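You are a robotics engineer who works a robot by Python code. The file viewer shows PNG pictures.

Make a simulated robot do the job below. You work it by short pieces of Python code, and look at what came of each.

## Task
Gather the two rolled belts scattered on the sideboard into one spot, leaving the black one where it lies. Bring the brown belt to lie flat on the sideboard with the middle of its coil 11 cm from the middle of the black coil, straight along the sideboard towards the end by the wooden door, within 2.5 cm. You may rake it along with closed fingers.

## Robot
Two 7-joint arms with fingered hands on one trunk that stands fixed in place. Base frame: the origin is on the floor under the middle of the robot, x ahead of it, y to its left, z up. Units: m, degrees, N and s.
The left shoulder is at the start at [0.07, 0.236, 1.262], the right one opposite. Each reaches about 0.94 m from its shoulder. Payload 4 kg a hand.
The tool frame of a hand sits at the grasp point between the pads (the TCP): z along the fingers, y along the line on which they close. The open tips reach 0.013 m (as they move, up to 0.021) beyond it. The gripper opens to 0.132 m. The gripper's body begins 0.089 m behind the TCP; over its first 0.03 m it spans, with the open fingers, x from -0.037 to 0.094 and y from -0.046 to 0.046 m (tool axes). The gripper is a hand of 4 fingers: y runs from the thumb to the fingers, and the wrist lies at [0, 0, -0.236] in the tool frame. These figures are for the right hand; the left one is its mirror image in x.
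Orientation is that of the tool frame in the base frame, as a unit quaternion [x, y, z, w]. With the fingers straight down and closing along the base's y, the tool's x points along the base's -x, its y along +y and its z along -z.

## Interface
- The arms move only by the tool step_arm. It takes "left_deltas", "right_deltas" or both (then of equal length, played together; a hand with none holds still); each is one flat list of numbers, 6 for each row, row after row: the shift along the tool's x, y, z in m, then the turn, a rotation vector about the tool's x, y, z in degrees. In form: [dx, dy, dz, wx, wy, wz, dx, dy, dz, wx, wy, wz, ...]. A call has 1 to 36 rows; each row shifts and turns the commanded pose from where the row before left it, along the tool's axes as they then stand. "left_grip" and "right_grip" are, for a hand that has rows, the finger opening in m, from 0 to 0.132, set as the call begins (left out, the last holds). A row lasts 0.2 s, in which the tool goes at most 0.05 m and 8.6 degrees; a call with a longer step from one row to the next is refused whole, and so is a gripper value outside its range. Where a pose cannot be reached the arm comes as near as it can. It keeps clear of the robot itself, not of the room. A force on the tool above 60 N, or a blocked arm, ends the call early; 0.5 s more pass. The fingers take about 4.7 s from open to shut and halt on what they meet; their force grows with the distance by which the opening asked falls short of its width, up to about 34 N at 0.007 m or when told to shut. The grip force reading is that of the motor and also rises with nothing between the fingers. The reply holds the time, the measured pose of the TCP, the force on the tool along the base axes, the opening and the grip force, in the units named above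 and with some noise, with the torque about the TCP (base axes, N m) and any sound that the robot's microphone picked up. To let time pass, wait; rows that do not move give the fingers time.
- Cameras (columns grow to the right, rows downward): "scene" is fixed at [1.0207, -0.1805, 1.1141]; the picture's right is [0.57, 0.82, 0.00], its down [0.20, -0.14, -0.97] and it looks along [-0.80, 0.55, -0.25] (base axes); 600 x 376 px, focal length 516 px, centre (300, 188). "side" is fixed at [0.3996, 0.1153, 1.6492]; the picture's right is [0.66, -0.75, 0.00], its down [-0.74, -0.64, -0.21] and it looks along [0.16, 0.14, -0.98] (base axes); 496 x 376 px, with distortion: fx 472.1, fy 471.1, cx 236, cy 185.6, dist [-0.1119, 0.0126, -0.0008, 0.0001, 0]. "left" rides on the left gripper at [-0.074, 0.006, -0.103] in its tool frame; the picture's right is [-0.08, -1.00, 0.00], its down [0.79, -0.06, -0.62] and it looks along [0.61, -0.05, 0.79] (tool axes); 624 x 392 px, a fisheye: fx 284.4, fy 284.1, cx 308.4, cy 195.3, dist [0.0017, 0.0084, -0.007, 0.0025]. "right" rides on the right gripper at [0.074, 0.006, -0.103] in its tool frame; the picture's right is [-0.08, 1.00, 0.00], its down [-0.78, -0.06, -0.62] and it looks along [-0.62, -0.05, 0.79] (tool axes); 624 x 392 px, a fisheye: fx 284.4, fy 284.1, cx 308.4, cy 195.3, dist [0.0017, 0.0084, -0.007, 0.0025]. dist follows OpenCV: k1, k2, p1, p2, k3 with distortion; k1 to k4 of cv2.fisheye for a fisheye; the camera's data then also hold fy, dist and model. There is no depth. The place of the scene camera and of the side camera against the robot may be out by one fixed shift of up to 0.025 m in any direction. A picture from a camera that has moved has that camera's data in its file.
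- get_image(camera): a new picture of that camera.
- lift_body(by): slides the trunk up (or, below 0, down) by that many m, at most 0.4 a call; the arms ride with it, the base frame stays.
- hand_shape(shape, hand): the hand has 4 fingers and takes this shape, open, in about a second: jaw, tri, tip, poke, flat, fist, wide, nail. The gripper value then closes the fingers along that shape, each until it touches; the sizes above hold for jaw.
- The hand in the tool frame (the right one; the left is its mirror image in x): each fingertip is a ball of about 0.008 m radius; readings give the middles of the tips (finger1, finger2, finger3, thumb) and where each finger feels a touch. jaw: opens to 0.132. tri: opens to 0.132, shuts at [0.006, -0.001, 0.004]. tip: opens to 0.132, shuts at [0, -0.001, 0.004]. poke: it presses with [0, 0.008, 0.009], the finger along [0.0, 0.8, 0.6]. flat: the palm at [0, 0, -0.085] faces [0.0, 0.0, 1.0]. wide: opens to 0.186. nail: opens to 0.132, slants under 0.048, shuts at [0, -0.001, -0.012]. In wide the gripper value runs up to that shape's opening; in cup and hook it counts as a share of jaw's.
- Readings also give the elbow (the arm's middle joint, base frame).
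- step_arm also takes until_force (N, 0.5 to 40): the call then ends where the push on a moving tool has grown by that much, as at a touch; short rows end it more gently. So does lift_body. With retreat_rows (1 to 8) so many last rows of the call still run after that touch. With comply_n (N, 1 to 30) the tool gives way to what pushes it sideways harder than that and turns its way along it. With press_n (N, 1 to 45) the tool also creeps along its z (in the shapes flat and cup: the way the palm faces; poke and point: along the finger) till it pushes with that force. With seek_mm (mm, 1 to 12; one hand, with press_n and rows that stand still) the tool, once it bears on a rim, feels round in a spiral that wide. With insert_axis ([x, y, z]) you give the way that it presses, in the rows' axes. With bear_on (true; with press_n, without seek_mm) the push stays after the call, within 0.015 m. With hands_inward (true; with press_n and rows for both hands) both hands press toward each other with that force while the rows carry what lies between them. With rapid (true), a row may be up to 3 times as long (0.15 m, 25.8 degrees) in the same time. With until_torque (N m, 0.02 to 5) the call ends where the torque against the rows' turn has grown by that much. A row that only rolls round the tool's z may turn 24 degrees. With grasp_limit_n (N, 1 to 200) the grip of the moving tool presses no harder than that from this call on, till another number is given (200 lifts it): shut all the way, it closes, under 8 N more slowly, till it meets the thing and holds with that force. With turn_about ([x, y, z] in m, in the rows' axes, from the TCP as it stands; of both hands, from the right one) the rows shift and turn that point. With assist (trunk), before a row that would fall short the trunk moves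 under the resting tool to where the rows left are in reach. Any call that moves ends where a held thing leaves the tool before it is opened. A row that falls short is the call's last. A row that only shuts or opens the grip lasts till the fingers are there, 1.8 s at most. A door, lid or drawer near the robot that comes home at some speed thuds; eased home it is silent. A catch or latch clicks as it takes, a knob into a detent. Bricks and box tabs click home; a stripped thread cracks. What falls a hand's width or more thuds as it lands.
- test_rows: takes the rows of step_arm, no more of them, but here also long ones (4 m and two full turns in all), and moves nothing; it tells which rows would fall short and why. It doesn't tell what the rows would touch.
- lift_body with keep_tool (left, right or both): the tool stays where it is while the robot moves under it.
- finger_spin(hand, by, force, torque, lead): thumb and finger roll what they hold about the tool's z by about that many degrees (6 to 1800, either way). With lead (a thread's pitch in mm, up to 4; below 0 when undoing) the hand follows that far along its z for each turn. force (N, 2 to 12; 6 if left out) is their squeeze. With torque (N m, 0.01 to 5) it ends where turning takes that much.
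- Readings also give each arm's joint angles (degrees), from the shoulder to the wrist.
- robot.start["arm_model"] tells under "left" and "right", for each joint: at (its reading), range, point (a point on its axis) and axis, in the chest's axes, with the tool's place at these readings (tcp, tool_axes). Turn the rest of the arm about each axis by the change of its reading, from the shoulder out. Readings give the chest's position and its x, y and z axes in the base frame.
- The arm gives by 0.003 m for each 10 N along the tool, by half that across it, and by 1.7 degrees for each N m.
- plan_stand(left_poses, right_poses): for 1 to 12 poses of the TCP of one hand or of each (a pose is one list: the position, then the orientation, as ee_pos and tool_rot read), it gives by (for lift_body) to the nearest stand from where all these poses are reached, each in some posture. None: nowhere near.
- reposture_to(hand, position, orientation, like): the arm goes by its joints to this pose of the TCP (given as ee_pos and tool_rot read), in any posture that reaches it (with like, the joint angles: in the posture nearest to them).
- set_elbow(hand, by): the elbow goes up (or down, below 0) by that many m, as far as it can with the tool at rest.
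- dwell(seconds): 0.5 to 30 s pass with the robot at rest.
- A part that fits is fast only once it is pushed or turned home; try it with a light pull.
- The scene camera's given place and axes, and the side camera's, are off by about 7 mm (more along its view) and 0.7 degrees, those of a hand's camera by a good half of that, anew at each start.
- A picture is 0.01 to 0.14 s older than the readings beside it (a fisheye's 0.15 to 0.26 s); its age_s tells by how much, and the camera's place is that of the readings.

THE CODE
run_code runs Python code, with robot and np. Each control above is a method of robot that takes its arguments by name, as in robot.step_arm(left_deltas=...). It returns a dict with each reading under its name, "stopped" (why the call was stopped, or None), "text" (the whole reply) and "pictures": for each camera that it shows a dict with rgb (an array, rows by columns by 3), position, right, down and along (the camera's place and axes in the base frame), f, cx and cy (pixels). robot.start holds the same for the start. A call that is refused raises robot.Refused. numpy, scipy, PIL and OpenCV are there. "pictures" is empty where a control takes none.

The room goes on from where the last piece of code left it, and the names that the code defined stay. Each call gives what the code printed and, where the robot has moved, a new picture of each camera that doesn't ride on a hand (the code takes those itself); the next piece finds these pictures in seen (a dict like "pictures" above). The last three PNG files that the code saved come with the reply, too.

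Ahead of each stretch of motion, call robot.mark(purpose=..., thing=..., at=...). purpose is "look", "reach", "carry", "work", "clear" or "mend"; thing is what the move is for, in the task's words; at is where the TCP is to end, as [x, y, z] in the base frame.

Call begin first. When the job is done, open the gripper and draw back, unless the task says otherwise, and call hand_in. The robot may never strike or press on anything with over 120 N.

Request:
begin()

```text
The code runs in /workdir/runs/start0.
time_s: 0.0
left_ee_pos: [0.3553, 0.3929, 1.0207]
left_tool_rot: [0.0, 1.0, 0.0, -0.001]
left_contact_force: [-0.9, 0.3, -0.6]
left_wrist_torque: [-0.01, 0.01, -0.01]
left_gripper_width: 0.1317
left_gripper_force: 0.0
left_shape: jaw
left_fingertips: [[-0.023, 0.074, 0.0051], [0.0, 0.0739, 0.0049], [0.0229, 0.0747, 0.0055], [0.0004, -0.0766, 0.0045]]
left_joint angles: [-9.4, 112.4, 11.9, 134.3, -75.4, 16.7, -129.4]
left_elbow: [0.1226, 0.5518, 1.3935]
right_ee_pos: [0.5669, -0.0022, 1.0265]
right_tool_rot: [0.0, 1.0, -0.001, -0.001]
right_contact_force: [0.7, 0.3, 0.7]
right_wrist_torque: [-0.02, 0.01, 0.05]
right_gripper_width: 0.1319
right_gripper_force: 0.1
right_shape: jaw
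right_fingertips: [[0.0221, 0.0741, 0.0046], [-0.0002, 0.0746, 0.0044], [-0.023, 0.0741, 0.0048], [-0.0004, -0.0749, 0.0032]]
right_joint angles: [108.4, 6.1, -104.3, 77.5, -82.1, 20.4, 70.6]
right_elbow: [0.4028, -0.2411, 1.3659]
trunk travel left (down, up): [-0.741, 0.199]
chest position: [0.0043, 0.0022, 1.2618]
chest axes: [[1.0, 0.0, -0.0032], [0.0, 1.0, -0.0017], [0.0032, 0.0017, 1.0]]
at 0 s; pictures: scene, side
```

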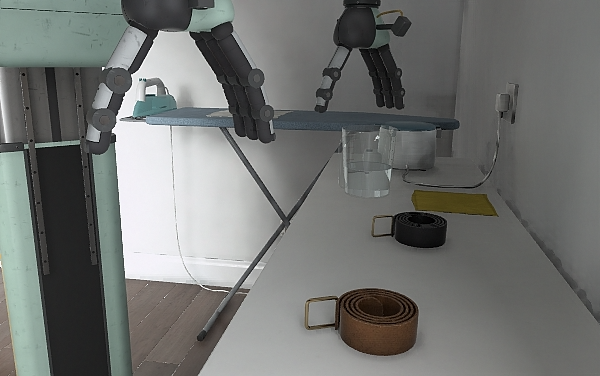

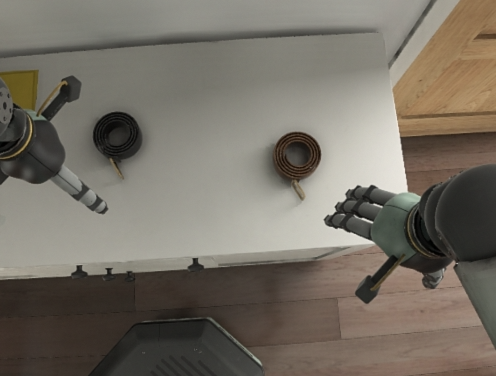

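```python
from PIL import Image
import cv2
print(robot.start.keys())
P=robot.start['pictures']
for k,v in P.items():
    print(k,{a:b for a,b in v.items() if a!='rgb'})
imgs={}
for c in ['scene','side','left','right']:
    r=robot.get_image(camera=c)
    imgs[c]=r['pictures'][c]
    print(c,{a:b for a,b in imgs[c].items() if a!='rgb'})
Image.fromarray(imgs['side']['rgb']).resize((1488,1128),Image.LANCZOS).save('side0.png')
Image.fromarray(imgs['scene']['rgb']).resize((1800,1128),Image.LANCZOS).save('scene0.png')
Image.fromarray(np.vstack([imgs['left']['rgb'],imgs['right']['rgb']])).resize((1248,1568),Image.LANCZOS).save('hands0.png')
print(robot.start['arm_model'])
```

```text
dict_keys(['stopped', 'text', 'time_s', 'left_ee_pos', 'left_tool_rot', 'left_contact_force', 'left_wrist_torque', 'left_gripper_width', 'left_gripper_force', 'left_shape', 'left_fingertips', 'left_joint angles', 'left_elbow', 'right_ee_pos', 'right_tool_rot', 'right_contact_force', 'right_wrist_torque', 'right_gripper_width', 'right_gripper_force', 'right_shape', 'right_fingertips', 'right_joint angles', 'right_elbow', 'trunk travel left (down, up)', 'chest position', 'chest axes', 'pictures', 'arm_model'])
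scene {'position': array([ 1.0207, -0.1805,  1.1141]), 'right': array([0.5702, 0.8215, 0.    ]), 'down': array([ 0.202 , -0.1402, -0.9693]), 'along': array([-0.7963,  0.5527, -0.2459]), 'f': 516.5, 'cx': 300.0, 'cy': 188.0, 'age_s': 0.022}
right {'position': array([0.4927, 0.0044, 1.1308]), 'right': array([ 0.0792,  0.9969, -0.0013]), 'down': array([ 0.7848, -0.0616,  0.6167]), 'along': array([ 0.6147, -0.0498, -0.7872]), 'f': 284.4, 'cx': 308.4, 'cy': 195.3, 'fy': 284.1, 'dist': array([ 0.0017,  0.0084, -0.007 ,  0.0025]), 'model': 'fisheye', 'age_s': 0.223}
left {'position': array([0.4304, 0.4002, 1.1249]), 'right': array([ 7.80e-02, -9.97e-01, -7.00e-04]), 'down': array([-0.7832, -0.0617,  0.6187]), 'along': array([-0.6168, -0.0478, -0.7856]), 'f': 284.4, 'cx': 308.4, 'cy': 195.3, 'fy': 284.1, 'dist': array([ 0.0017,  0.0084, -0.007 ,  0.0025]), 'model': 'fisheye', 'age_s': 0.156}
side {'position': array([0.3996, 0.1153, 1.6492]), 'right': array([ 0.6587, -0.7524,  0.    ]), 'down': array([-0.7358, -0.6441, -0.2091]), 'along': array([ 0.1573,  0.1377, -0.9779]), 'f': 472.1, 'cx': 236.0, 'cy': 185.6, 'fy': 471.1, 'dist': array([-1.119e-01,  1.260e-02, -8.000e-04,  1.000e-04,  0.000e+00]), 'model': 'radial', 'age_s': 0.022}
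scene {'position': array([ 1.0207, -0.1805,  1.1141]), 'right': array([0.5702, 0.8215, 0.    ]), 'down': array([ 0.202 , -0.1402, -0.9693]), 'along': array([-0.7963,  0.5527, -0.2459]), 'f': 516.5, 'cx': 300.0, 'cy': 188.0, 'age_s': 0.022}
side {'position': array([0.3996, 0.1153, 1.6492]), 'right': array([ 0.6587, -0.7524,  0.    ]), 'down': array([-0.7358, -0.6441, -0.2091]), 'along': array([ 0.1573,  0.1377, -0.9779]), 'f': 472.1, 'cx': 236.0, 'cy': 185.6, 'fy': 471.1, 'dist': array([-1.119e-01,  1.260e-02, -8.000e-04,  1.000e-04,  0.000e+00]), 'model': 'radial', 'age_s': 0.022}
left {'position': array([0.4304, 0.4002, 1.1249]), 'right': array([ 7.80e-02, -9.97e-01, -7.00e-04]), 'down': array([-0.7832, -0.0617,  0.6187]), 'along': array([-0.6168, -0.0478, -0.7856]), 'f': 284.4, 'cx': 308.4, 'cy': 195.3, 'fy': 284.1, 'dist': array([ 0.0017,  0.0084, -0.007 ,  0.0025]), 'model': 'fisheye', 'age_s': 0.156}
right {'position': array([0.4927, 0.0044, 1.1308]), 'right': array([ 0.0792,  0.9969, -0.0013]), 'down': array([ 0.7848, -0.0616,  0.6167]), 'along': array([ 0.6147, -0.0498, -0.7872]), 'f': 284.4, 'cx': 308.4, 'cy': 195.3, 'fy': 284.1, 'dist': array([ 0.0017,  0.0084, -0.007 ,  0.0025]), 'model': 'fisheye', 'age_s': 0.223}
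{'left': {'at': [-9.41, 112.38, 11.93, 134.25, -75.37, 16.68, -129.37], 'range': [[-66.0, 170.0], [-23.0, 147.0], [-147.0, 147.0], [2.0, 144.0], [-84.0, 84.0], [-115.0, 115.0], [-172.0, 172.0]], 'point': [[0.066, 0.1601, 0.0008], [0.066, 0.2334, 0.0009], [0.0723, 0.3297, 0.0402], [0.1185, 0.5519, 0.1329], [0.3297, 0.3745, 0.0747], [0.3475, 0.389, -0.0003], [0.3477, 0.3891, -0.0553]], 'axis': [[0.0, -1.0, -0.0017], [0.9871, 0.0003, -0.1604], [-0.061, -0.9241, -0.3773], [0.059, 0.374, -0.9255], [-0.739, -0.6069, -0.2924], [-0.6344, 0.773, -0.001], [-0.0049, -0.0027, 1.0]], 'slides': [False, False, False, False, False, False, False], 'tcp': [0.3486, 0.3896, -0.2367], 'tool_axes': [[-1.0, -0.0002, -0.0049], [-0.0002, 1.0, 0.0027], [0.0049, 0.0027, -1.0]]}, 'right': {'at': [108.38, 6.1, -104.26, 77.5, -82.06, 20.36, 70.56], 'range': [[-66.0, 170.0], [-23.0, 147.0], [-147.0, 147.0], [2.0, 144.0], [-84.0, 84.0], [-115.0, 115.0], [-172.0, 172.0]], 'point': [[0.066, -0.1644, 0.0002], [0.066, -0.2376, 0.0001], [0.1642, -0.2488, 0.0331], [0.3989, -0.2445, 0.1037], [0.5319, 0.0029, 0.0795], [0.558, -0.006, 0.006], [0.5583, -0.0059, -0.049]], 'axis': [[0.0, -1.0, -0.0017], [0.3183, 0.0016, -0.948], [0.9426, -0.1068, 0.3164], [-0.2837, 0.2434, 0.9275], [0.8822, -0.3129, 0.3519], [0.333, 0.9429, 0.0035], [0.0051, 0.0018, -1.0]], 'slides': [False, False, False, False, False, False, False], 'tcp': [0.5593, -0.0056, -0.2303], 'tool_axes': [[-1.0, 0.0003, -0.0051], [0.0003, 1.0, 0.0018], [0.0051, 0.0018, -1.0]]}}
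at 0 s; pictures: side0.png, scene0.png, hands0.png
```

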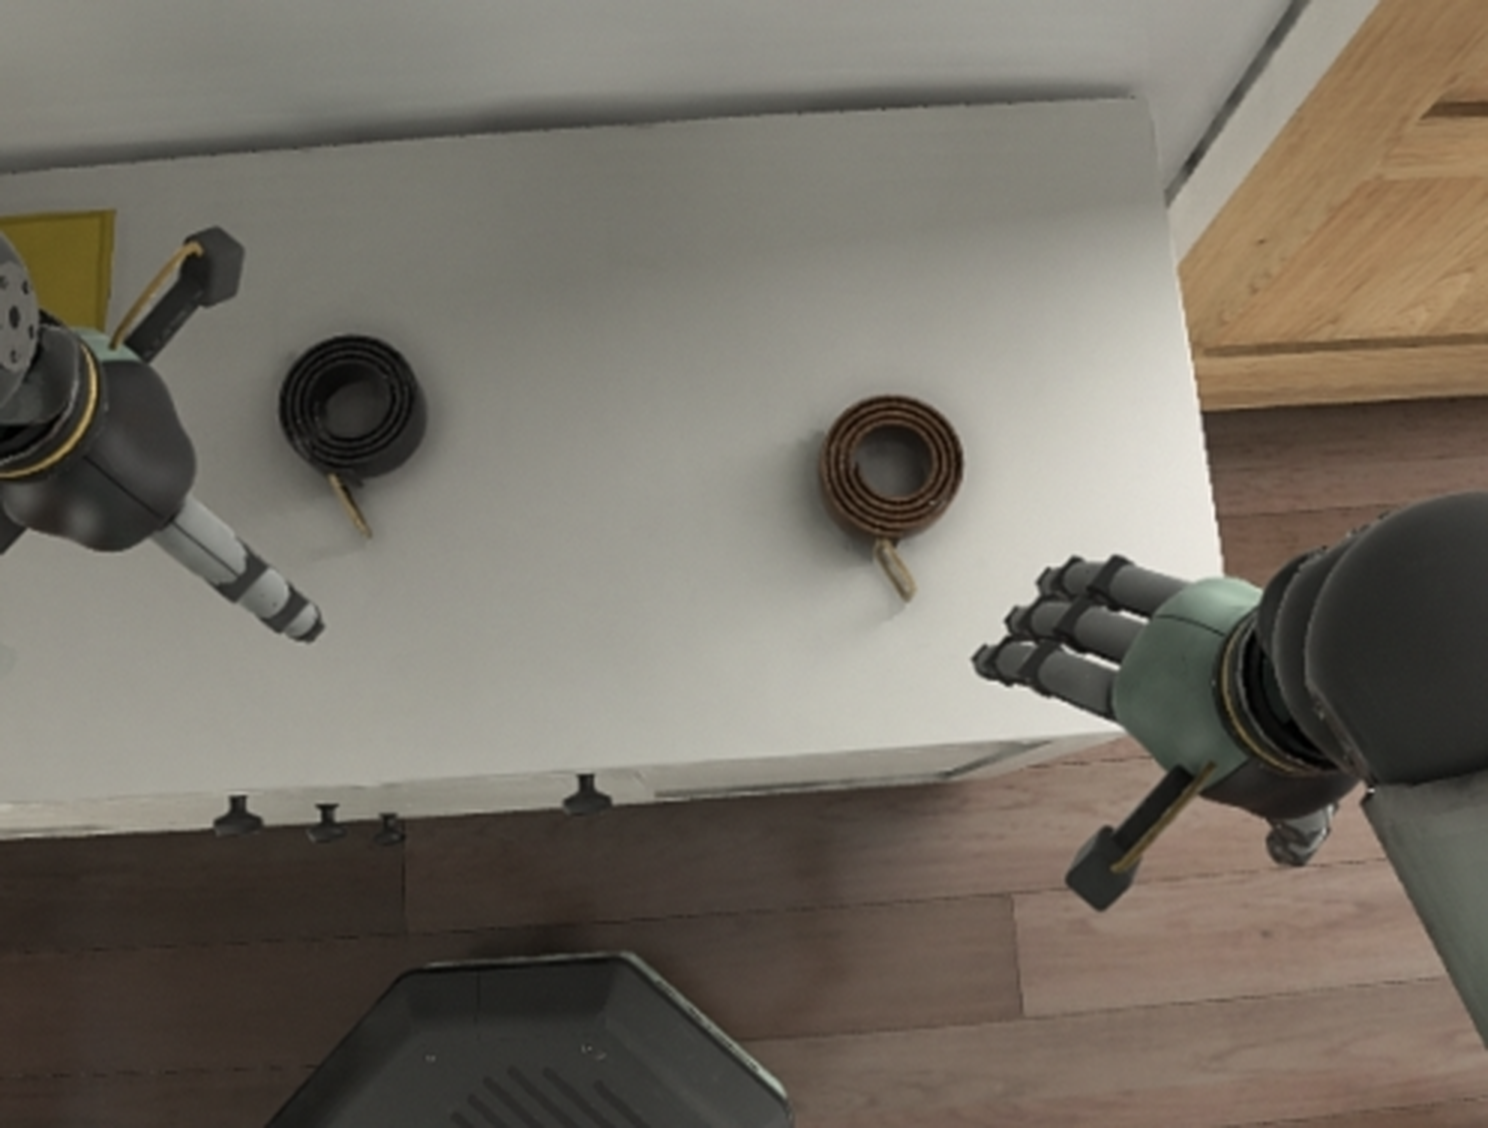

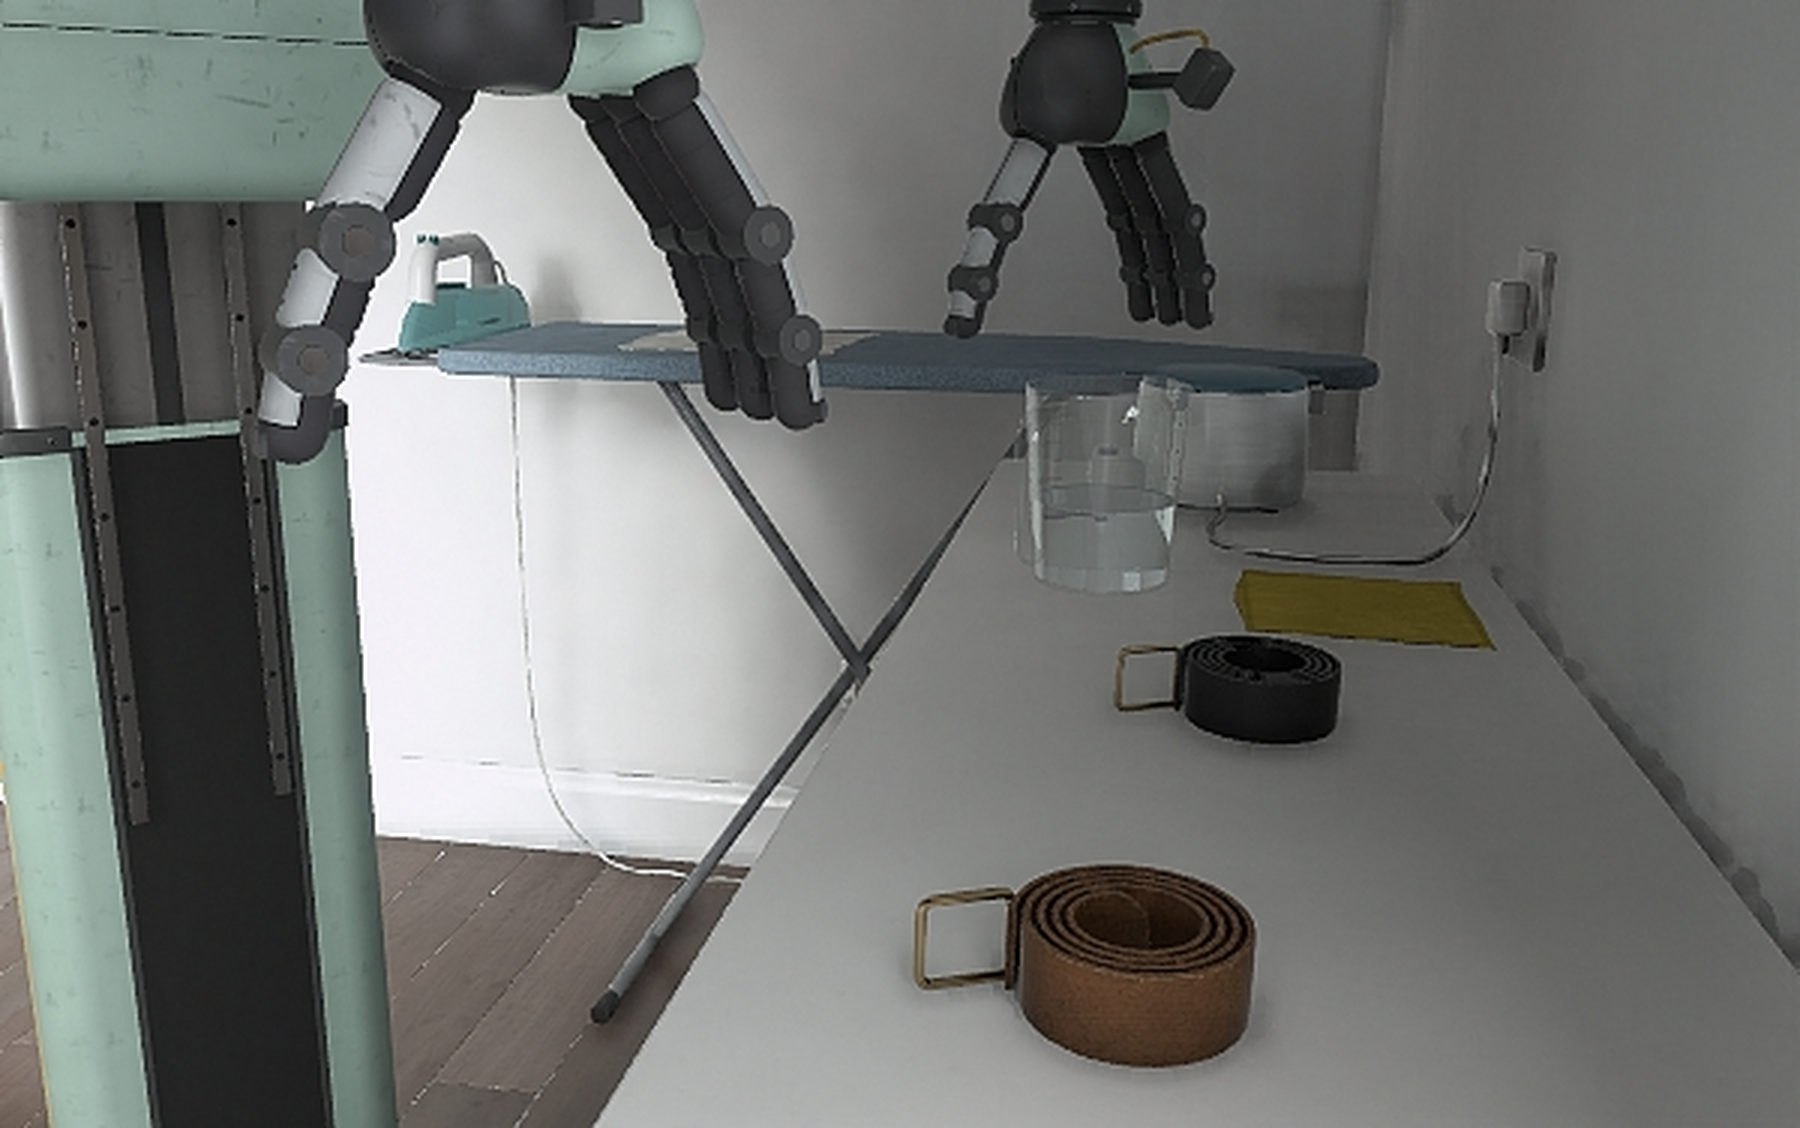

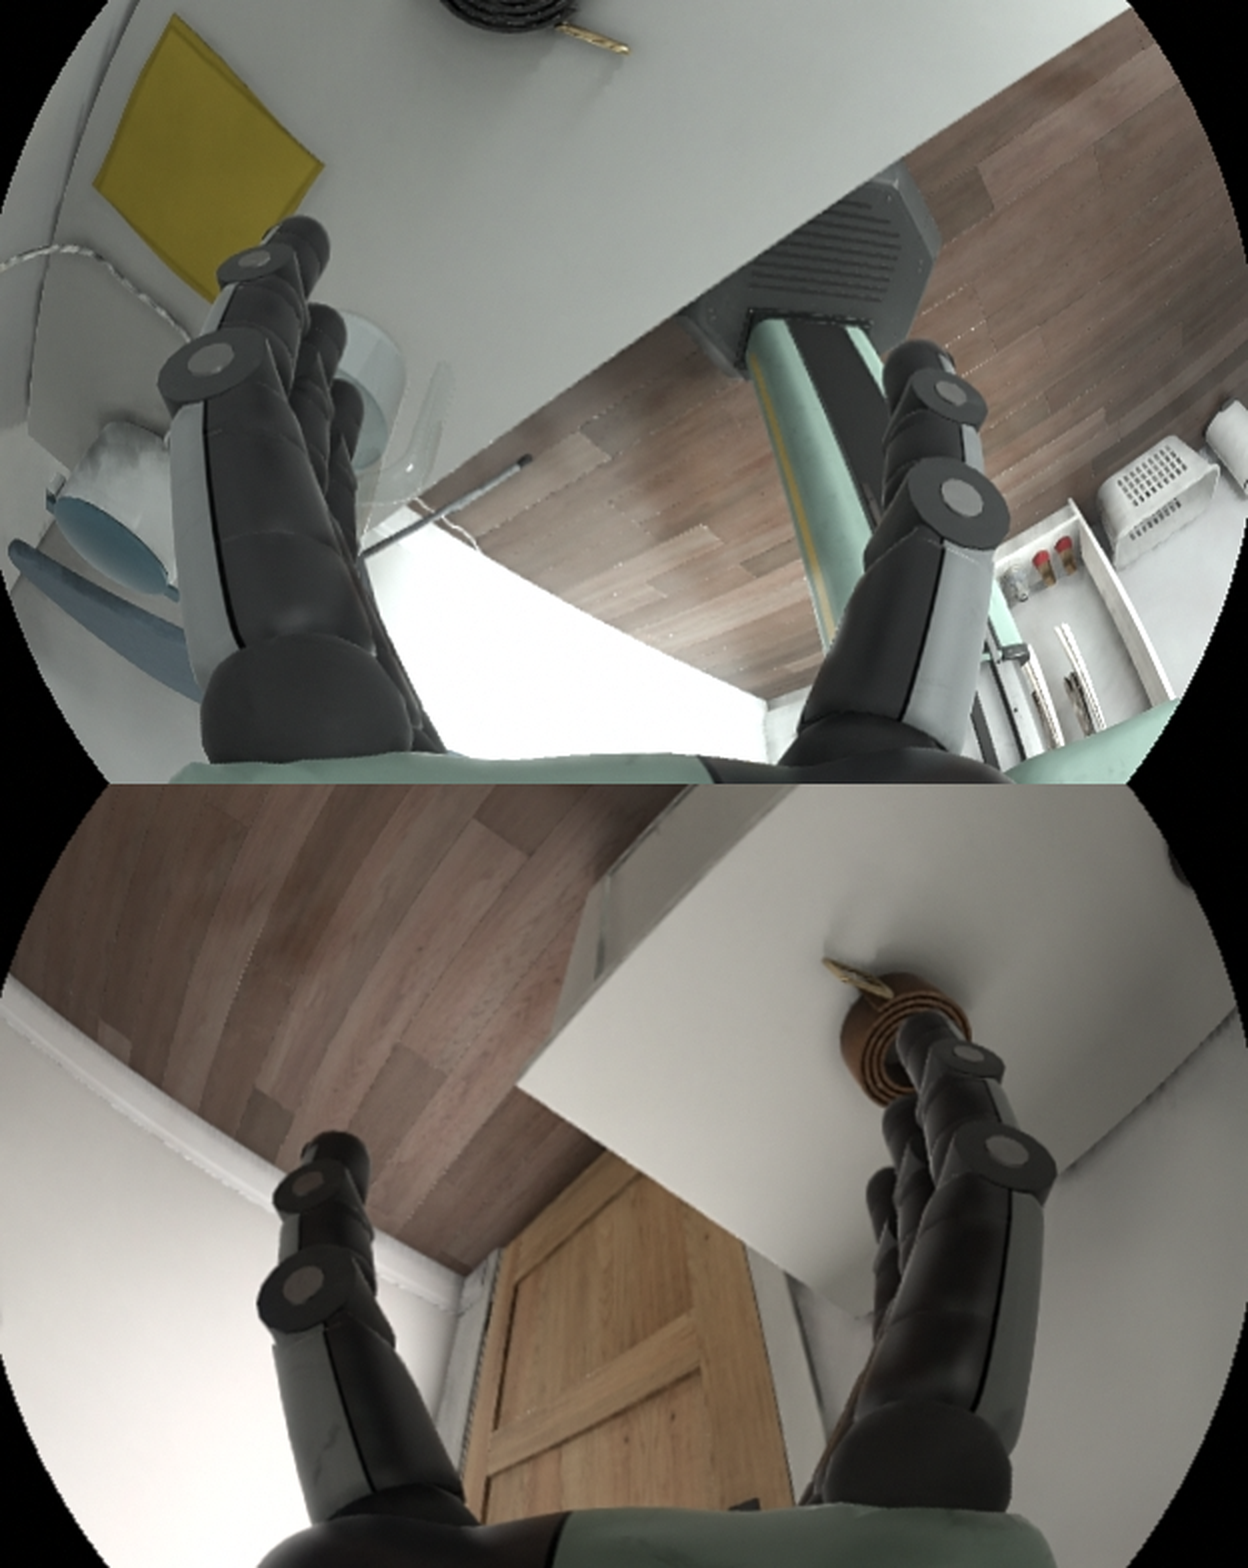

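```python
from scipy.spatial.transform import Rotation as Rot
def Kof(c): return np.array([[c['f'],0,c['cx']],[0,c.get('fy',c['f']),c['cy']],[0,0,1.]])
def Rof(c): return np.array([c['right'],c['down'],c['along']]).T
def ray(c,uv):
    p=np.array(uv,float).reshape(1,1,2)
    m=c.get('model')
    if m=='fisheye': n=cv2.fisheye.undistortPoints(p,Kof(c),np.array(c['dist'],float))[0,0]
    elif m=='radial': n=cv2.undistortPoints(p,Kof(c),np.array(c['dist'],float))[0,0]
    else: n=(p[0,0]-[c['cx'],c['cy']])/c['f']
    d=Rof(c)@np.array([n[0],n[1],1.]); return d/np.linalg.norm(d)
def proj(c,X):
    X=np.atleast_2d(X).astype(float); Y=(X-c['position'])@Rof(c)
    m=c.get('model')
    if m=='fisheye': return cv2.fisheye.projectPoints(Y.reshape(-1,1,3),np.zeros(3),np.zeros(3),Kof(c),np.array(c['dist'],float))[0].reshape(-1,2)
    return cv2.projectPoints(Y,np.zeros(3),np.zeros(3),Kof(c),np.array(c['dist'],float) if m else None)[0].reshape(-1,2)
def onz(c,uv,z):
    d=ray(c,uv); return c['position']+d*(z-c['position'][2])/d[2]
def tri(obs):
    A=np.zeros((3,3));b=np.zeros(3)
    for c,uv in obs:
        d=ray(c,uv);M=np.eye(3)-np.outer(d,d);A+=M;b+=M@c['position']
    X=np.linalg.solve(A,b)
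    return X,[round(float(np.linalg.norm(np.cross(X-c['position'],ray(c,uv)))),4) for c,uv in obs]
from PIL import ImageDraw
def crop(c,x0,y0,w,h,s=8,pts=None,gamma=1.0,step=10):
    a=c['rgb'][y0:y0+h,x0:x0+w]
    a=(255*(a/255.)**gamma).astype(np.uint8)
    im=Image.fromarray(a).resize((a.shape[1]*s,a.shape[0]*s),Image.BICUBIC)
    d=ImageDraw.Draw(im)
    for x in range((x0//step+1)*step,x0+w,step):
        d.line([((x-x0+.5)*s,0),((x-x0+.5)*s,8)],fill='red');d.text(((x-x0+.5)*s+2,8),str(x),fill='red')
    for y in range((y0//step+1)*step,y0+h,step):
        d.line([(0,(y-y0+.5)*s),(8,(y-y0+.5)*s)],fill='red');d.text((10,(y-y0+.5)*s-4),str(y),fill='red')
    if pts is not None:
        for u,v in pts:
            X=(u-x0+.5)*s;Y=(v-y0+.5)*s
            d.ellipse([X-1.5,Y-1.5,X+1.5,Y+1.5],fill='lime')
    return im
def tile(ims,name,cols=2):
    w=max(i.width for i in ims);h=max(i.height for i in ims)
    o=Image.new('RGB',(w*cols,h*((len(ims)+cols-1)//cols)))
    for k,i in enumerate(ims): o.paste(i,((k%cols)*w,(k//cols)*h))
    o.save(name)
def tips(r,h):
    return np.array(r[h+'_ee_pos'])+Rot.from_quat(r[h+'_tool_rot']).apply(np.array(r[h+'_fingertips']))
S=robot.start
T=np.vstack([tips(S,'left'),tips(S,'right')])
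print(T)
for c in imgs: print(c,proj(imgs[c],T).round(1))
tile([crop(imgs['side'],70,100,100,120,7,proj(imgs['side'],T),0.7),crop(imgs['side'],265,120,110,120,7,proj(imgs['side'],T),0.7)],'a.png')
tile([crop(imgs['scene'],295,275,135,90,6,None,0.7),crop(imgs['scene'],360,180,145,80,6,None,0.6),crop(imgs['scene'],300,60,135,70,6,proj(imgs['scene'],T),0.7),crop(imgs['scene'],70,90,215,80,4,proj(imgs['scene'],T),0.7)],'b.png')
tile([crop(imgs['right'],390,70,120,110,7,proj(imgs['right'],T[4:]),0.7),crop(imgs['left'],210,0,120,60,7,None,0.7)],'c.png')
```

```text
[[ 0.37828975  0.4669      1.01555401]
 [ 0.3552902   0.4668      1.01580001]
 [ 0.33238905  0.4676      1.01524581]
 [ 0.354891    0.3163      1.01620081]
 [ 0.5447907   0.0718907   1.02179602]
 [ 0.56709105  0.07239105  1.02195042]
 [ 0.58989021  0.07189021  1.02150582]
 [ 0.56729375 -0.07710625  1.02344901]]
scene [[395.7 115.7]
 [386.3 114.4]
 [377.7 113.6]
 [317.7 119.9]
 [238.9 147.9]
 [249.8 150.8]
 [260.8 154.6]
 [ 96.4 166.6]]
side [[ 42.2 131.2]
 [ 30.9 142.8]
 [ 19.5 154.2]
 [103.9 211.7]
 [331.6 224.5]
 [341.6 211.8]
 [352.2 199.7]
 [428.2 284.2]]
left [[ 154.4  127.8]
 [ 163.4  169.7]
 [ 171.6  204. ]
 [ 456.4  189.7]
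 [ 716.8   33.8]
 [ 722.4   10.9]
 [-107.6  401.5]
 [ 743.    69.9]]
right [[-119.4  374.3]
 [-103.   384.5]
 [ -87.7  394. ]
 [ -71.6  445.7]
 [ 464.8  128.7]
 [ 456.9  169.3]
 [ 446.5  204. ]
 [ 163.2  190.2]]
at 0 s; pictures: a.png, b.png, c.png
```

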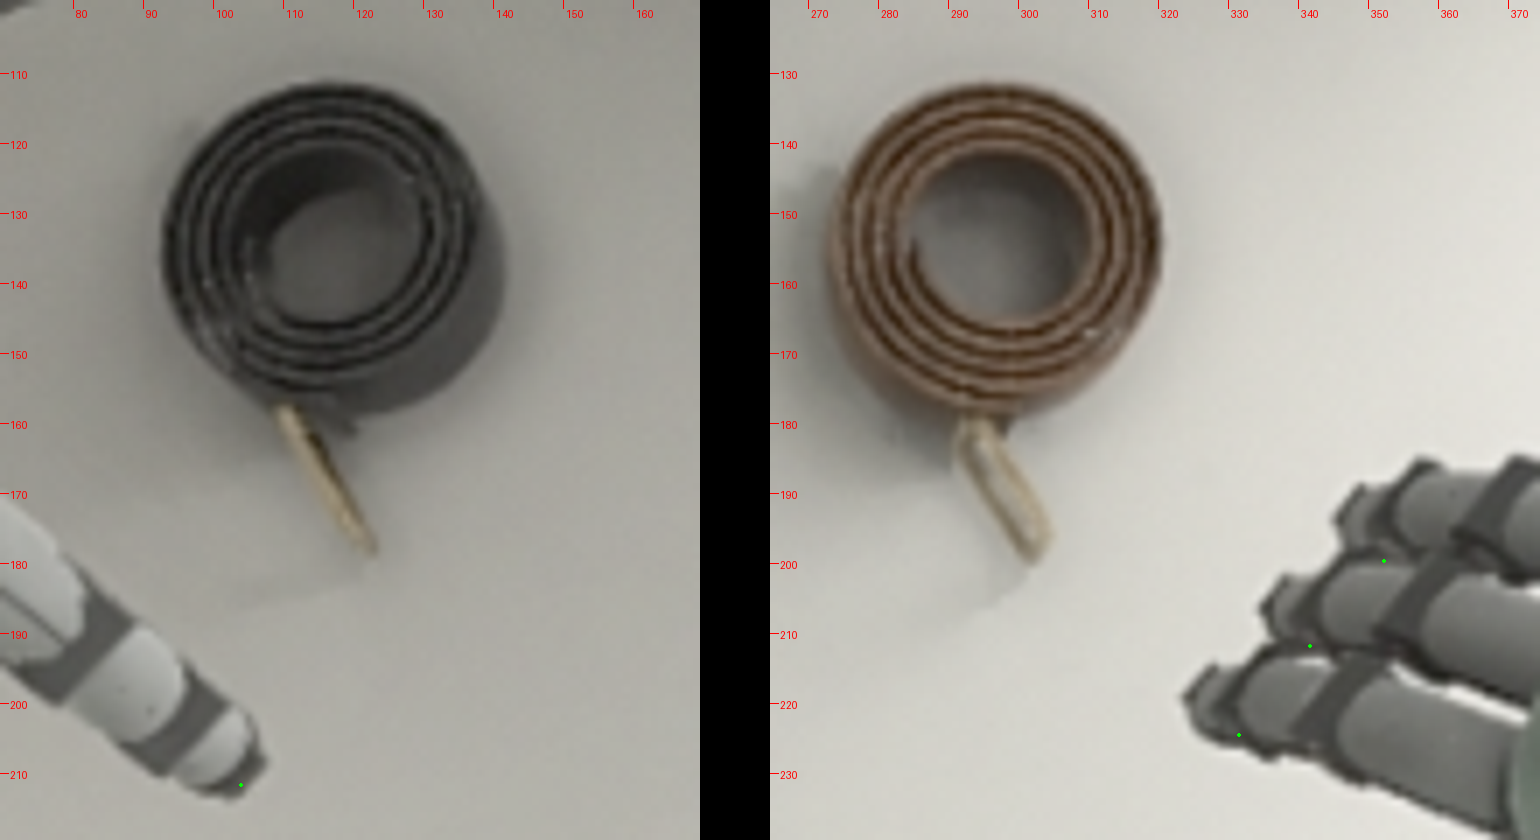

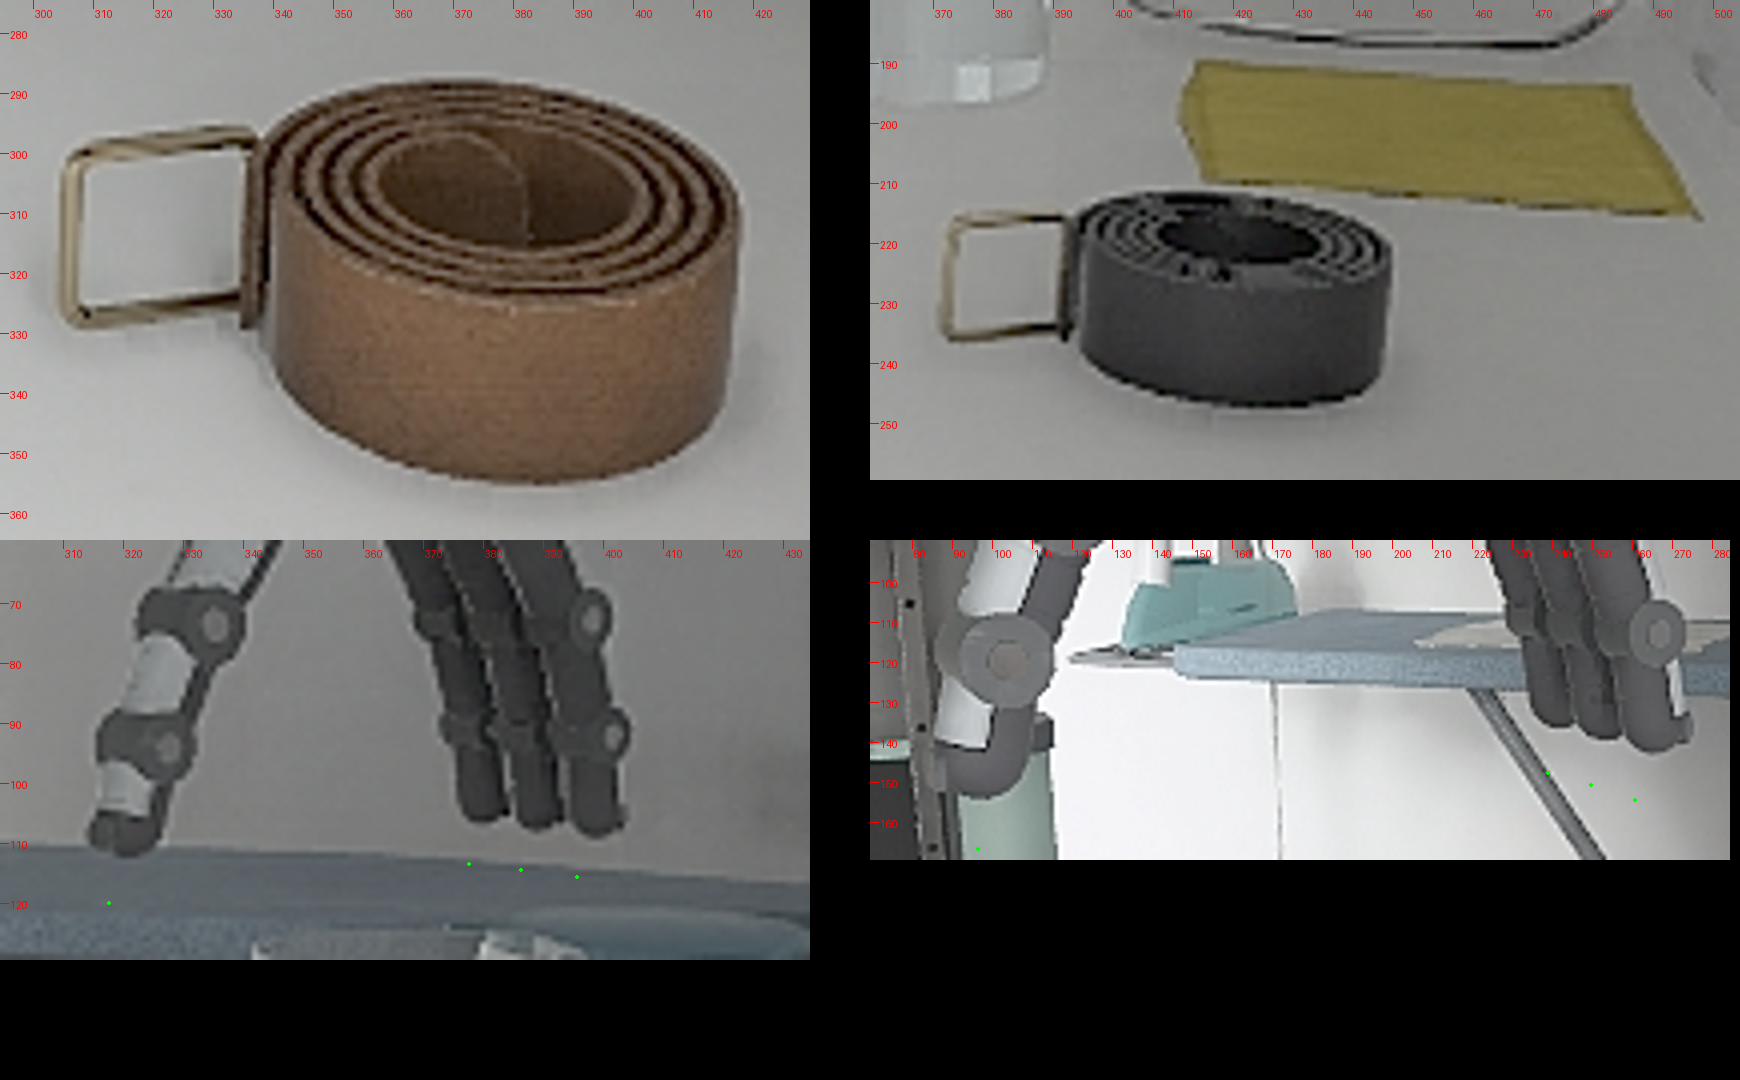

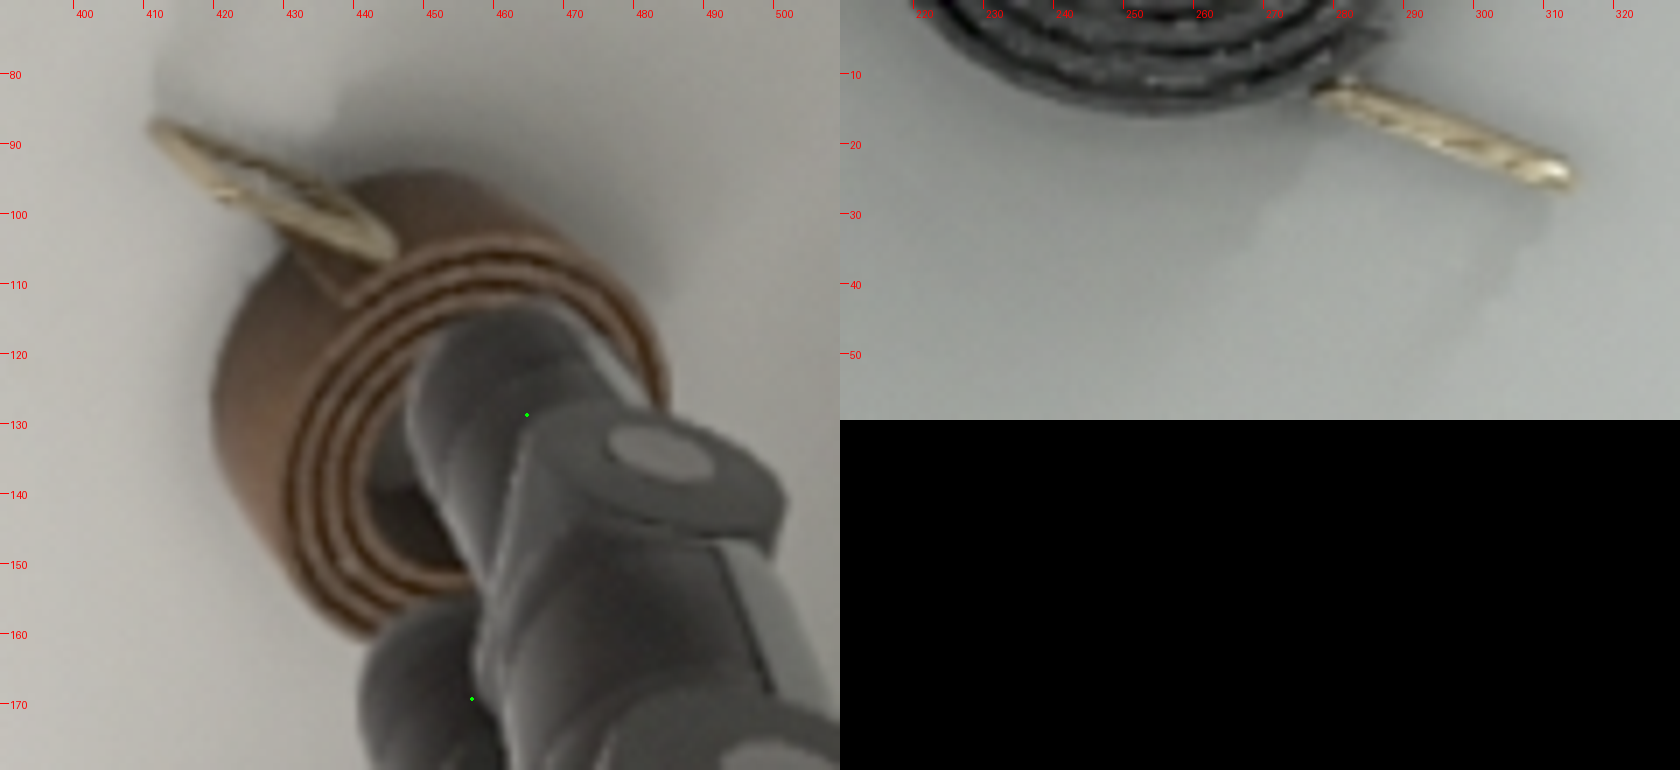

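```python
from scipy.optimize import least_squares
cams=['scene','side','left','right']
def adj(c,p):
    d=dict(c); R=Rot.from_rotvec(p[3:]).as_matrix()
    d['position']=c['position']+p[:3]
    for k in ['right','down','along']: d[k]=R@c[k]
    return d
known=[('scene',T[0],(398.8,104.3),1),('scene',T[1],(389,103.5),1),('scene',T[2],(380,102.5),1),('scene',T[3],(321.2,107.3),1),
('scene',T[4],(240.5,129.5),1.3),('scene',T[5],(252.5,132.3),1.3),('scene',T[6],(265,135),1.3),('scene',T[7],(99,145),1.5),
('side',T[3],(101.5,208),1.5),('side',T[4],(330.5,220.5),2),('side',T[5],(341,207.5),2),('side',T[6],(351.5,194.5),2),('side',T[7],(428.5,280),3),
('right',T[4],(464.5,129),2),('right',T[5],(456.5,170),2),('right',T[7],(166,191),3),('left',T[0],(148,124),3),('left',T[3],(459,186),3)]
pts={'brT':[('scene',(306.5,300)),('side',(303.5,195.5)),('right',(422,97.5))],
'brB':[('scene',(306.5,327.5)),('side',(302,199)),('right',(412,87.5))],
'bkT':[('scene',(373.3,216)),('left',(312,24)),('side',(119.5,176))],
'bkB':[('scene',(372.3,235.3)),('side',(122.5,178))],
'brC':[('scene',(379.7,305.5)),('side',(297.3,154.7))],
'bkC':[('scene',(420.3,219)),('side',(115.2,133.5))],
'c1':[('scene',(498,215.5)),('side',(38.3,70)),('left',(87,7))],
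'c2':[('scene',(414.7,209.5)),('left',(162,82.5))],
'c3':[('scene',(486,194)),('left',(46.5,92))]}
X0=[tri([(imgs[c],uv) for c,uv in o]) for o in pts.values()]
for k,x in zip(pts,X0): print(k,x)
def res(v):
    C={c:adj(imgs[c],v[6*i:6*i+6]) for i,c in enumerate(cams)}
    r=[]
    for i,c in enumerate(cams):
        r+=list(v[6*i:6*i+3]/(0.015 if i<2 else 0.003))+list(v[6*i+3:6*i+6]/np.radians(0.6 if i<2 else 0.4))
    for c,X,uv,s in known: r+=list((proj(C[c],X)[0]-uv)/s)
    for j,o in enumerate(pts.values()):
        for c,uv in o: r+=list((proj(C[c],v[24+3*j:27+3*j])[0]-uv)/0.8)
    return np.array(r)
sol=least_squares(res,np.r_[np.zeros(24),np.concatenate([x[0] for x in X0])],x_scale=0.01)
v=sol.x; off={c:v[6*i:6*i+6] for i,c in enumerate(cams)}
C={c:adj(imgs[c],off[c]) for c in cams}
for c in cams: print(c,off[c][:3].round(4),np.degrees(off[c][3:]).round(2))
W={k:v[24+3*j:27+3*j] for j,k in enumerate(pts)}
for k in W: print(k,W[k].round(4))
print(sol.fun.round(1))
```

```text
brT (array([0.59117757, 0.12477825, 0.84897677]), [0.0028, 0.0039, 0.0061])
brB (array([0.5914098 , 0.12404104, 0.81548637]), [0.003, 0.0036, 0.0062])
bkT (array([0.40970153, 0.39367513, 0.85405221]), [0.0011, 0.004, 0.0038])
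bkB (array([0.40753815, 0.39566677, 0.82009162]), [0.0007, 0.0007])
brC (array([0.64312609, 0.18539875, 0.84863515]), [0.0024, 0.0024])
bkC (array([0.45814575, 0.45348938, 0.8514396 ]), [0.0009, 0.0009])
c1 (array([0.45417682, 0.67469731, 0.81569534]), [0.0031, 0.0024, 0.0047])
c2 (array([0.34537583, 0.56418923, 0.82177494]), [0.0001, 0.0001])
c3 (array([0.35283969, 0.77632159, 0.82145571]), [0.0029, 0.0029])
scene [-0.0043 -0.003  -0.0161] [ 0.16 -0.47 -0.05]
side [-0.0044 -0.0027 -0.0047] [-0.16 -0.21  0.04]
left [-0.0031 -0.0015 -0.0019] [-0.18  0.29 -0.15]
right [-0.0008 -0.0002  0.0008] [-0.13  0.01 -0.07]
brT [0.5933 0.1228 0.8349]
brB [0.5931 0.1223 0.8009]
bkT [0.4068 0.3928 0.8346]
bkB [0.4058 0.395  0.8004]
brC [0.6452 0.1818 0.8329]
bkC [0.4567 0.4534 0.8326]
c1 [0.4513 0.6799 0.7973]
c2 [0.3349 0.5734 0.7981]
c3 [0.3427 0.7932 0.7996]
[-0.3 -0.2 -1.1  0.3 -0.8 -0.1 -0.3 -0.2 -0.3 -0.3 -0.3  0.1 -1.  -0.5
 -0.6 -0.5  0.7 -0.4 -0.3 -0.1  0.3 -0.3  0.  -0.2 -0.5  0.1 -0.2 -0.3
  0.1 -0.  -1.1  0.   1.1  0.2  0.4 -0.1 -0.5  0.5 -0.5 -0.5  0.1 -0.2
  0.1  0.2 -0.1  0.3 -0.1  0.7 -0.3  0.3  0.1  0.3  0.2 -0.1 -0.2 -0.2
  0.  -0.4 -0.6 -0.3  0.9 -0.3  0.8  0.4 -0.3 -0.6  0.   0.1 -0.5  0.7
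  0.   0.6 -0.1  0.4  0.4  0.7  0.  -1.5  0.8 -0.2  0.2  0.9 -1.   0.2
 -0.3 -1.7  0.1 -0.   0.   0.2 -0.2  0.2 -0.1  0.6 -0.5 -0.4  0.1 -0.
  0.1  0.   0.3 -0.2  0.3  0.1]
at 0 s; pictures: none, as the robot has not moved
```

```python
zt=0.798
def line(c,uvs,z=zt):
    p=np.array([onz(C[c],uv,z) for uv in uvs]); d=p[-1]-p[0]
    print(c,p.round(3).tolist(),np.degrees(np.arctan2(d[1],d[0])).round(2)); return p
f=lambda L,s:[((u+.5)/s-.5,(w+.5)/s-.5) for u,w in L]
line('side',f([(0,803),(600,770),(1120,731)],3))
line('side',f([(0,174),(600,128),(1135,98)],3))
line('scene',f([(985,490),(800,790),(595,1127)],3))
line('left',f([(420,497),(680,313),(1128,10)],2))
line('right',f([(787,0),(517,302)],2))
th=np.linspace(0,2*np.pi,48,endpoint=False)
def circ(c,r,z): return np.c_[c[0]+r*np.cos(th),c[1]+r*np.sin(th),z+0*th]
cc=np.vstack([circ(W['brC'],0.041,0.833),circ(W['brC'],0.041,zt),circ(W['bkC'],0.040,0.833),circ(W['bkC'],0.040,zt)])
tile([crop(C['side'],70,100,100,90,6,proj(C['side'],cc),0.7),crop(C['side'],250,120,100,90,6,proj(C['side'],cc),0.7),crop(C['right'],390,80,100,90,6,proj(C['right'],cc),0.7),
crop(C['scene'],325,275,100,90,6,proj(C['scene'],cc),0.7),crop(C['scene'],360,180,100,90,6,proj(C['scene'],cc),0.6),crop(C['left'],210,0,100,90,6,proj(C['left'],cc),0.7)],'a.png',3)
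```

```text
side [[0.135, 0.452, 0.798], [0.395, 0.193, 0.798], [0.617, -0.027, 0.798]] -44.85
side [[0.418, 0.763, 0.798], [0.706, 0.476, 0.798], [0.963, 0.223, 0.798]] -44.77
scene [[-0.122, 0.708, 0.798], [0.404, 0.184, 0.798], [0.604, -0.013, 0.798]] -44.84
left [[0.033, 0.549, 0.798], [0.239, 0.342, 0.798], [0.522, 0.06, 0.798]] -44.94
right [[0.486, 0.098, 0.798], [0.671, -0.079, 0.798]] -43.71
at 0 s; pictures: a.png
```

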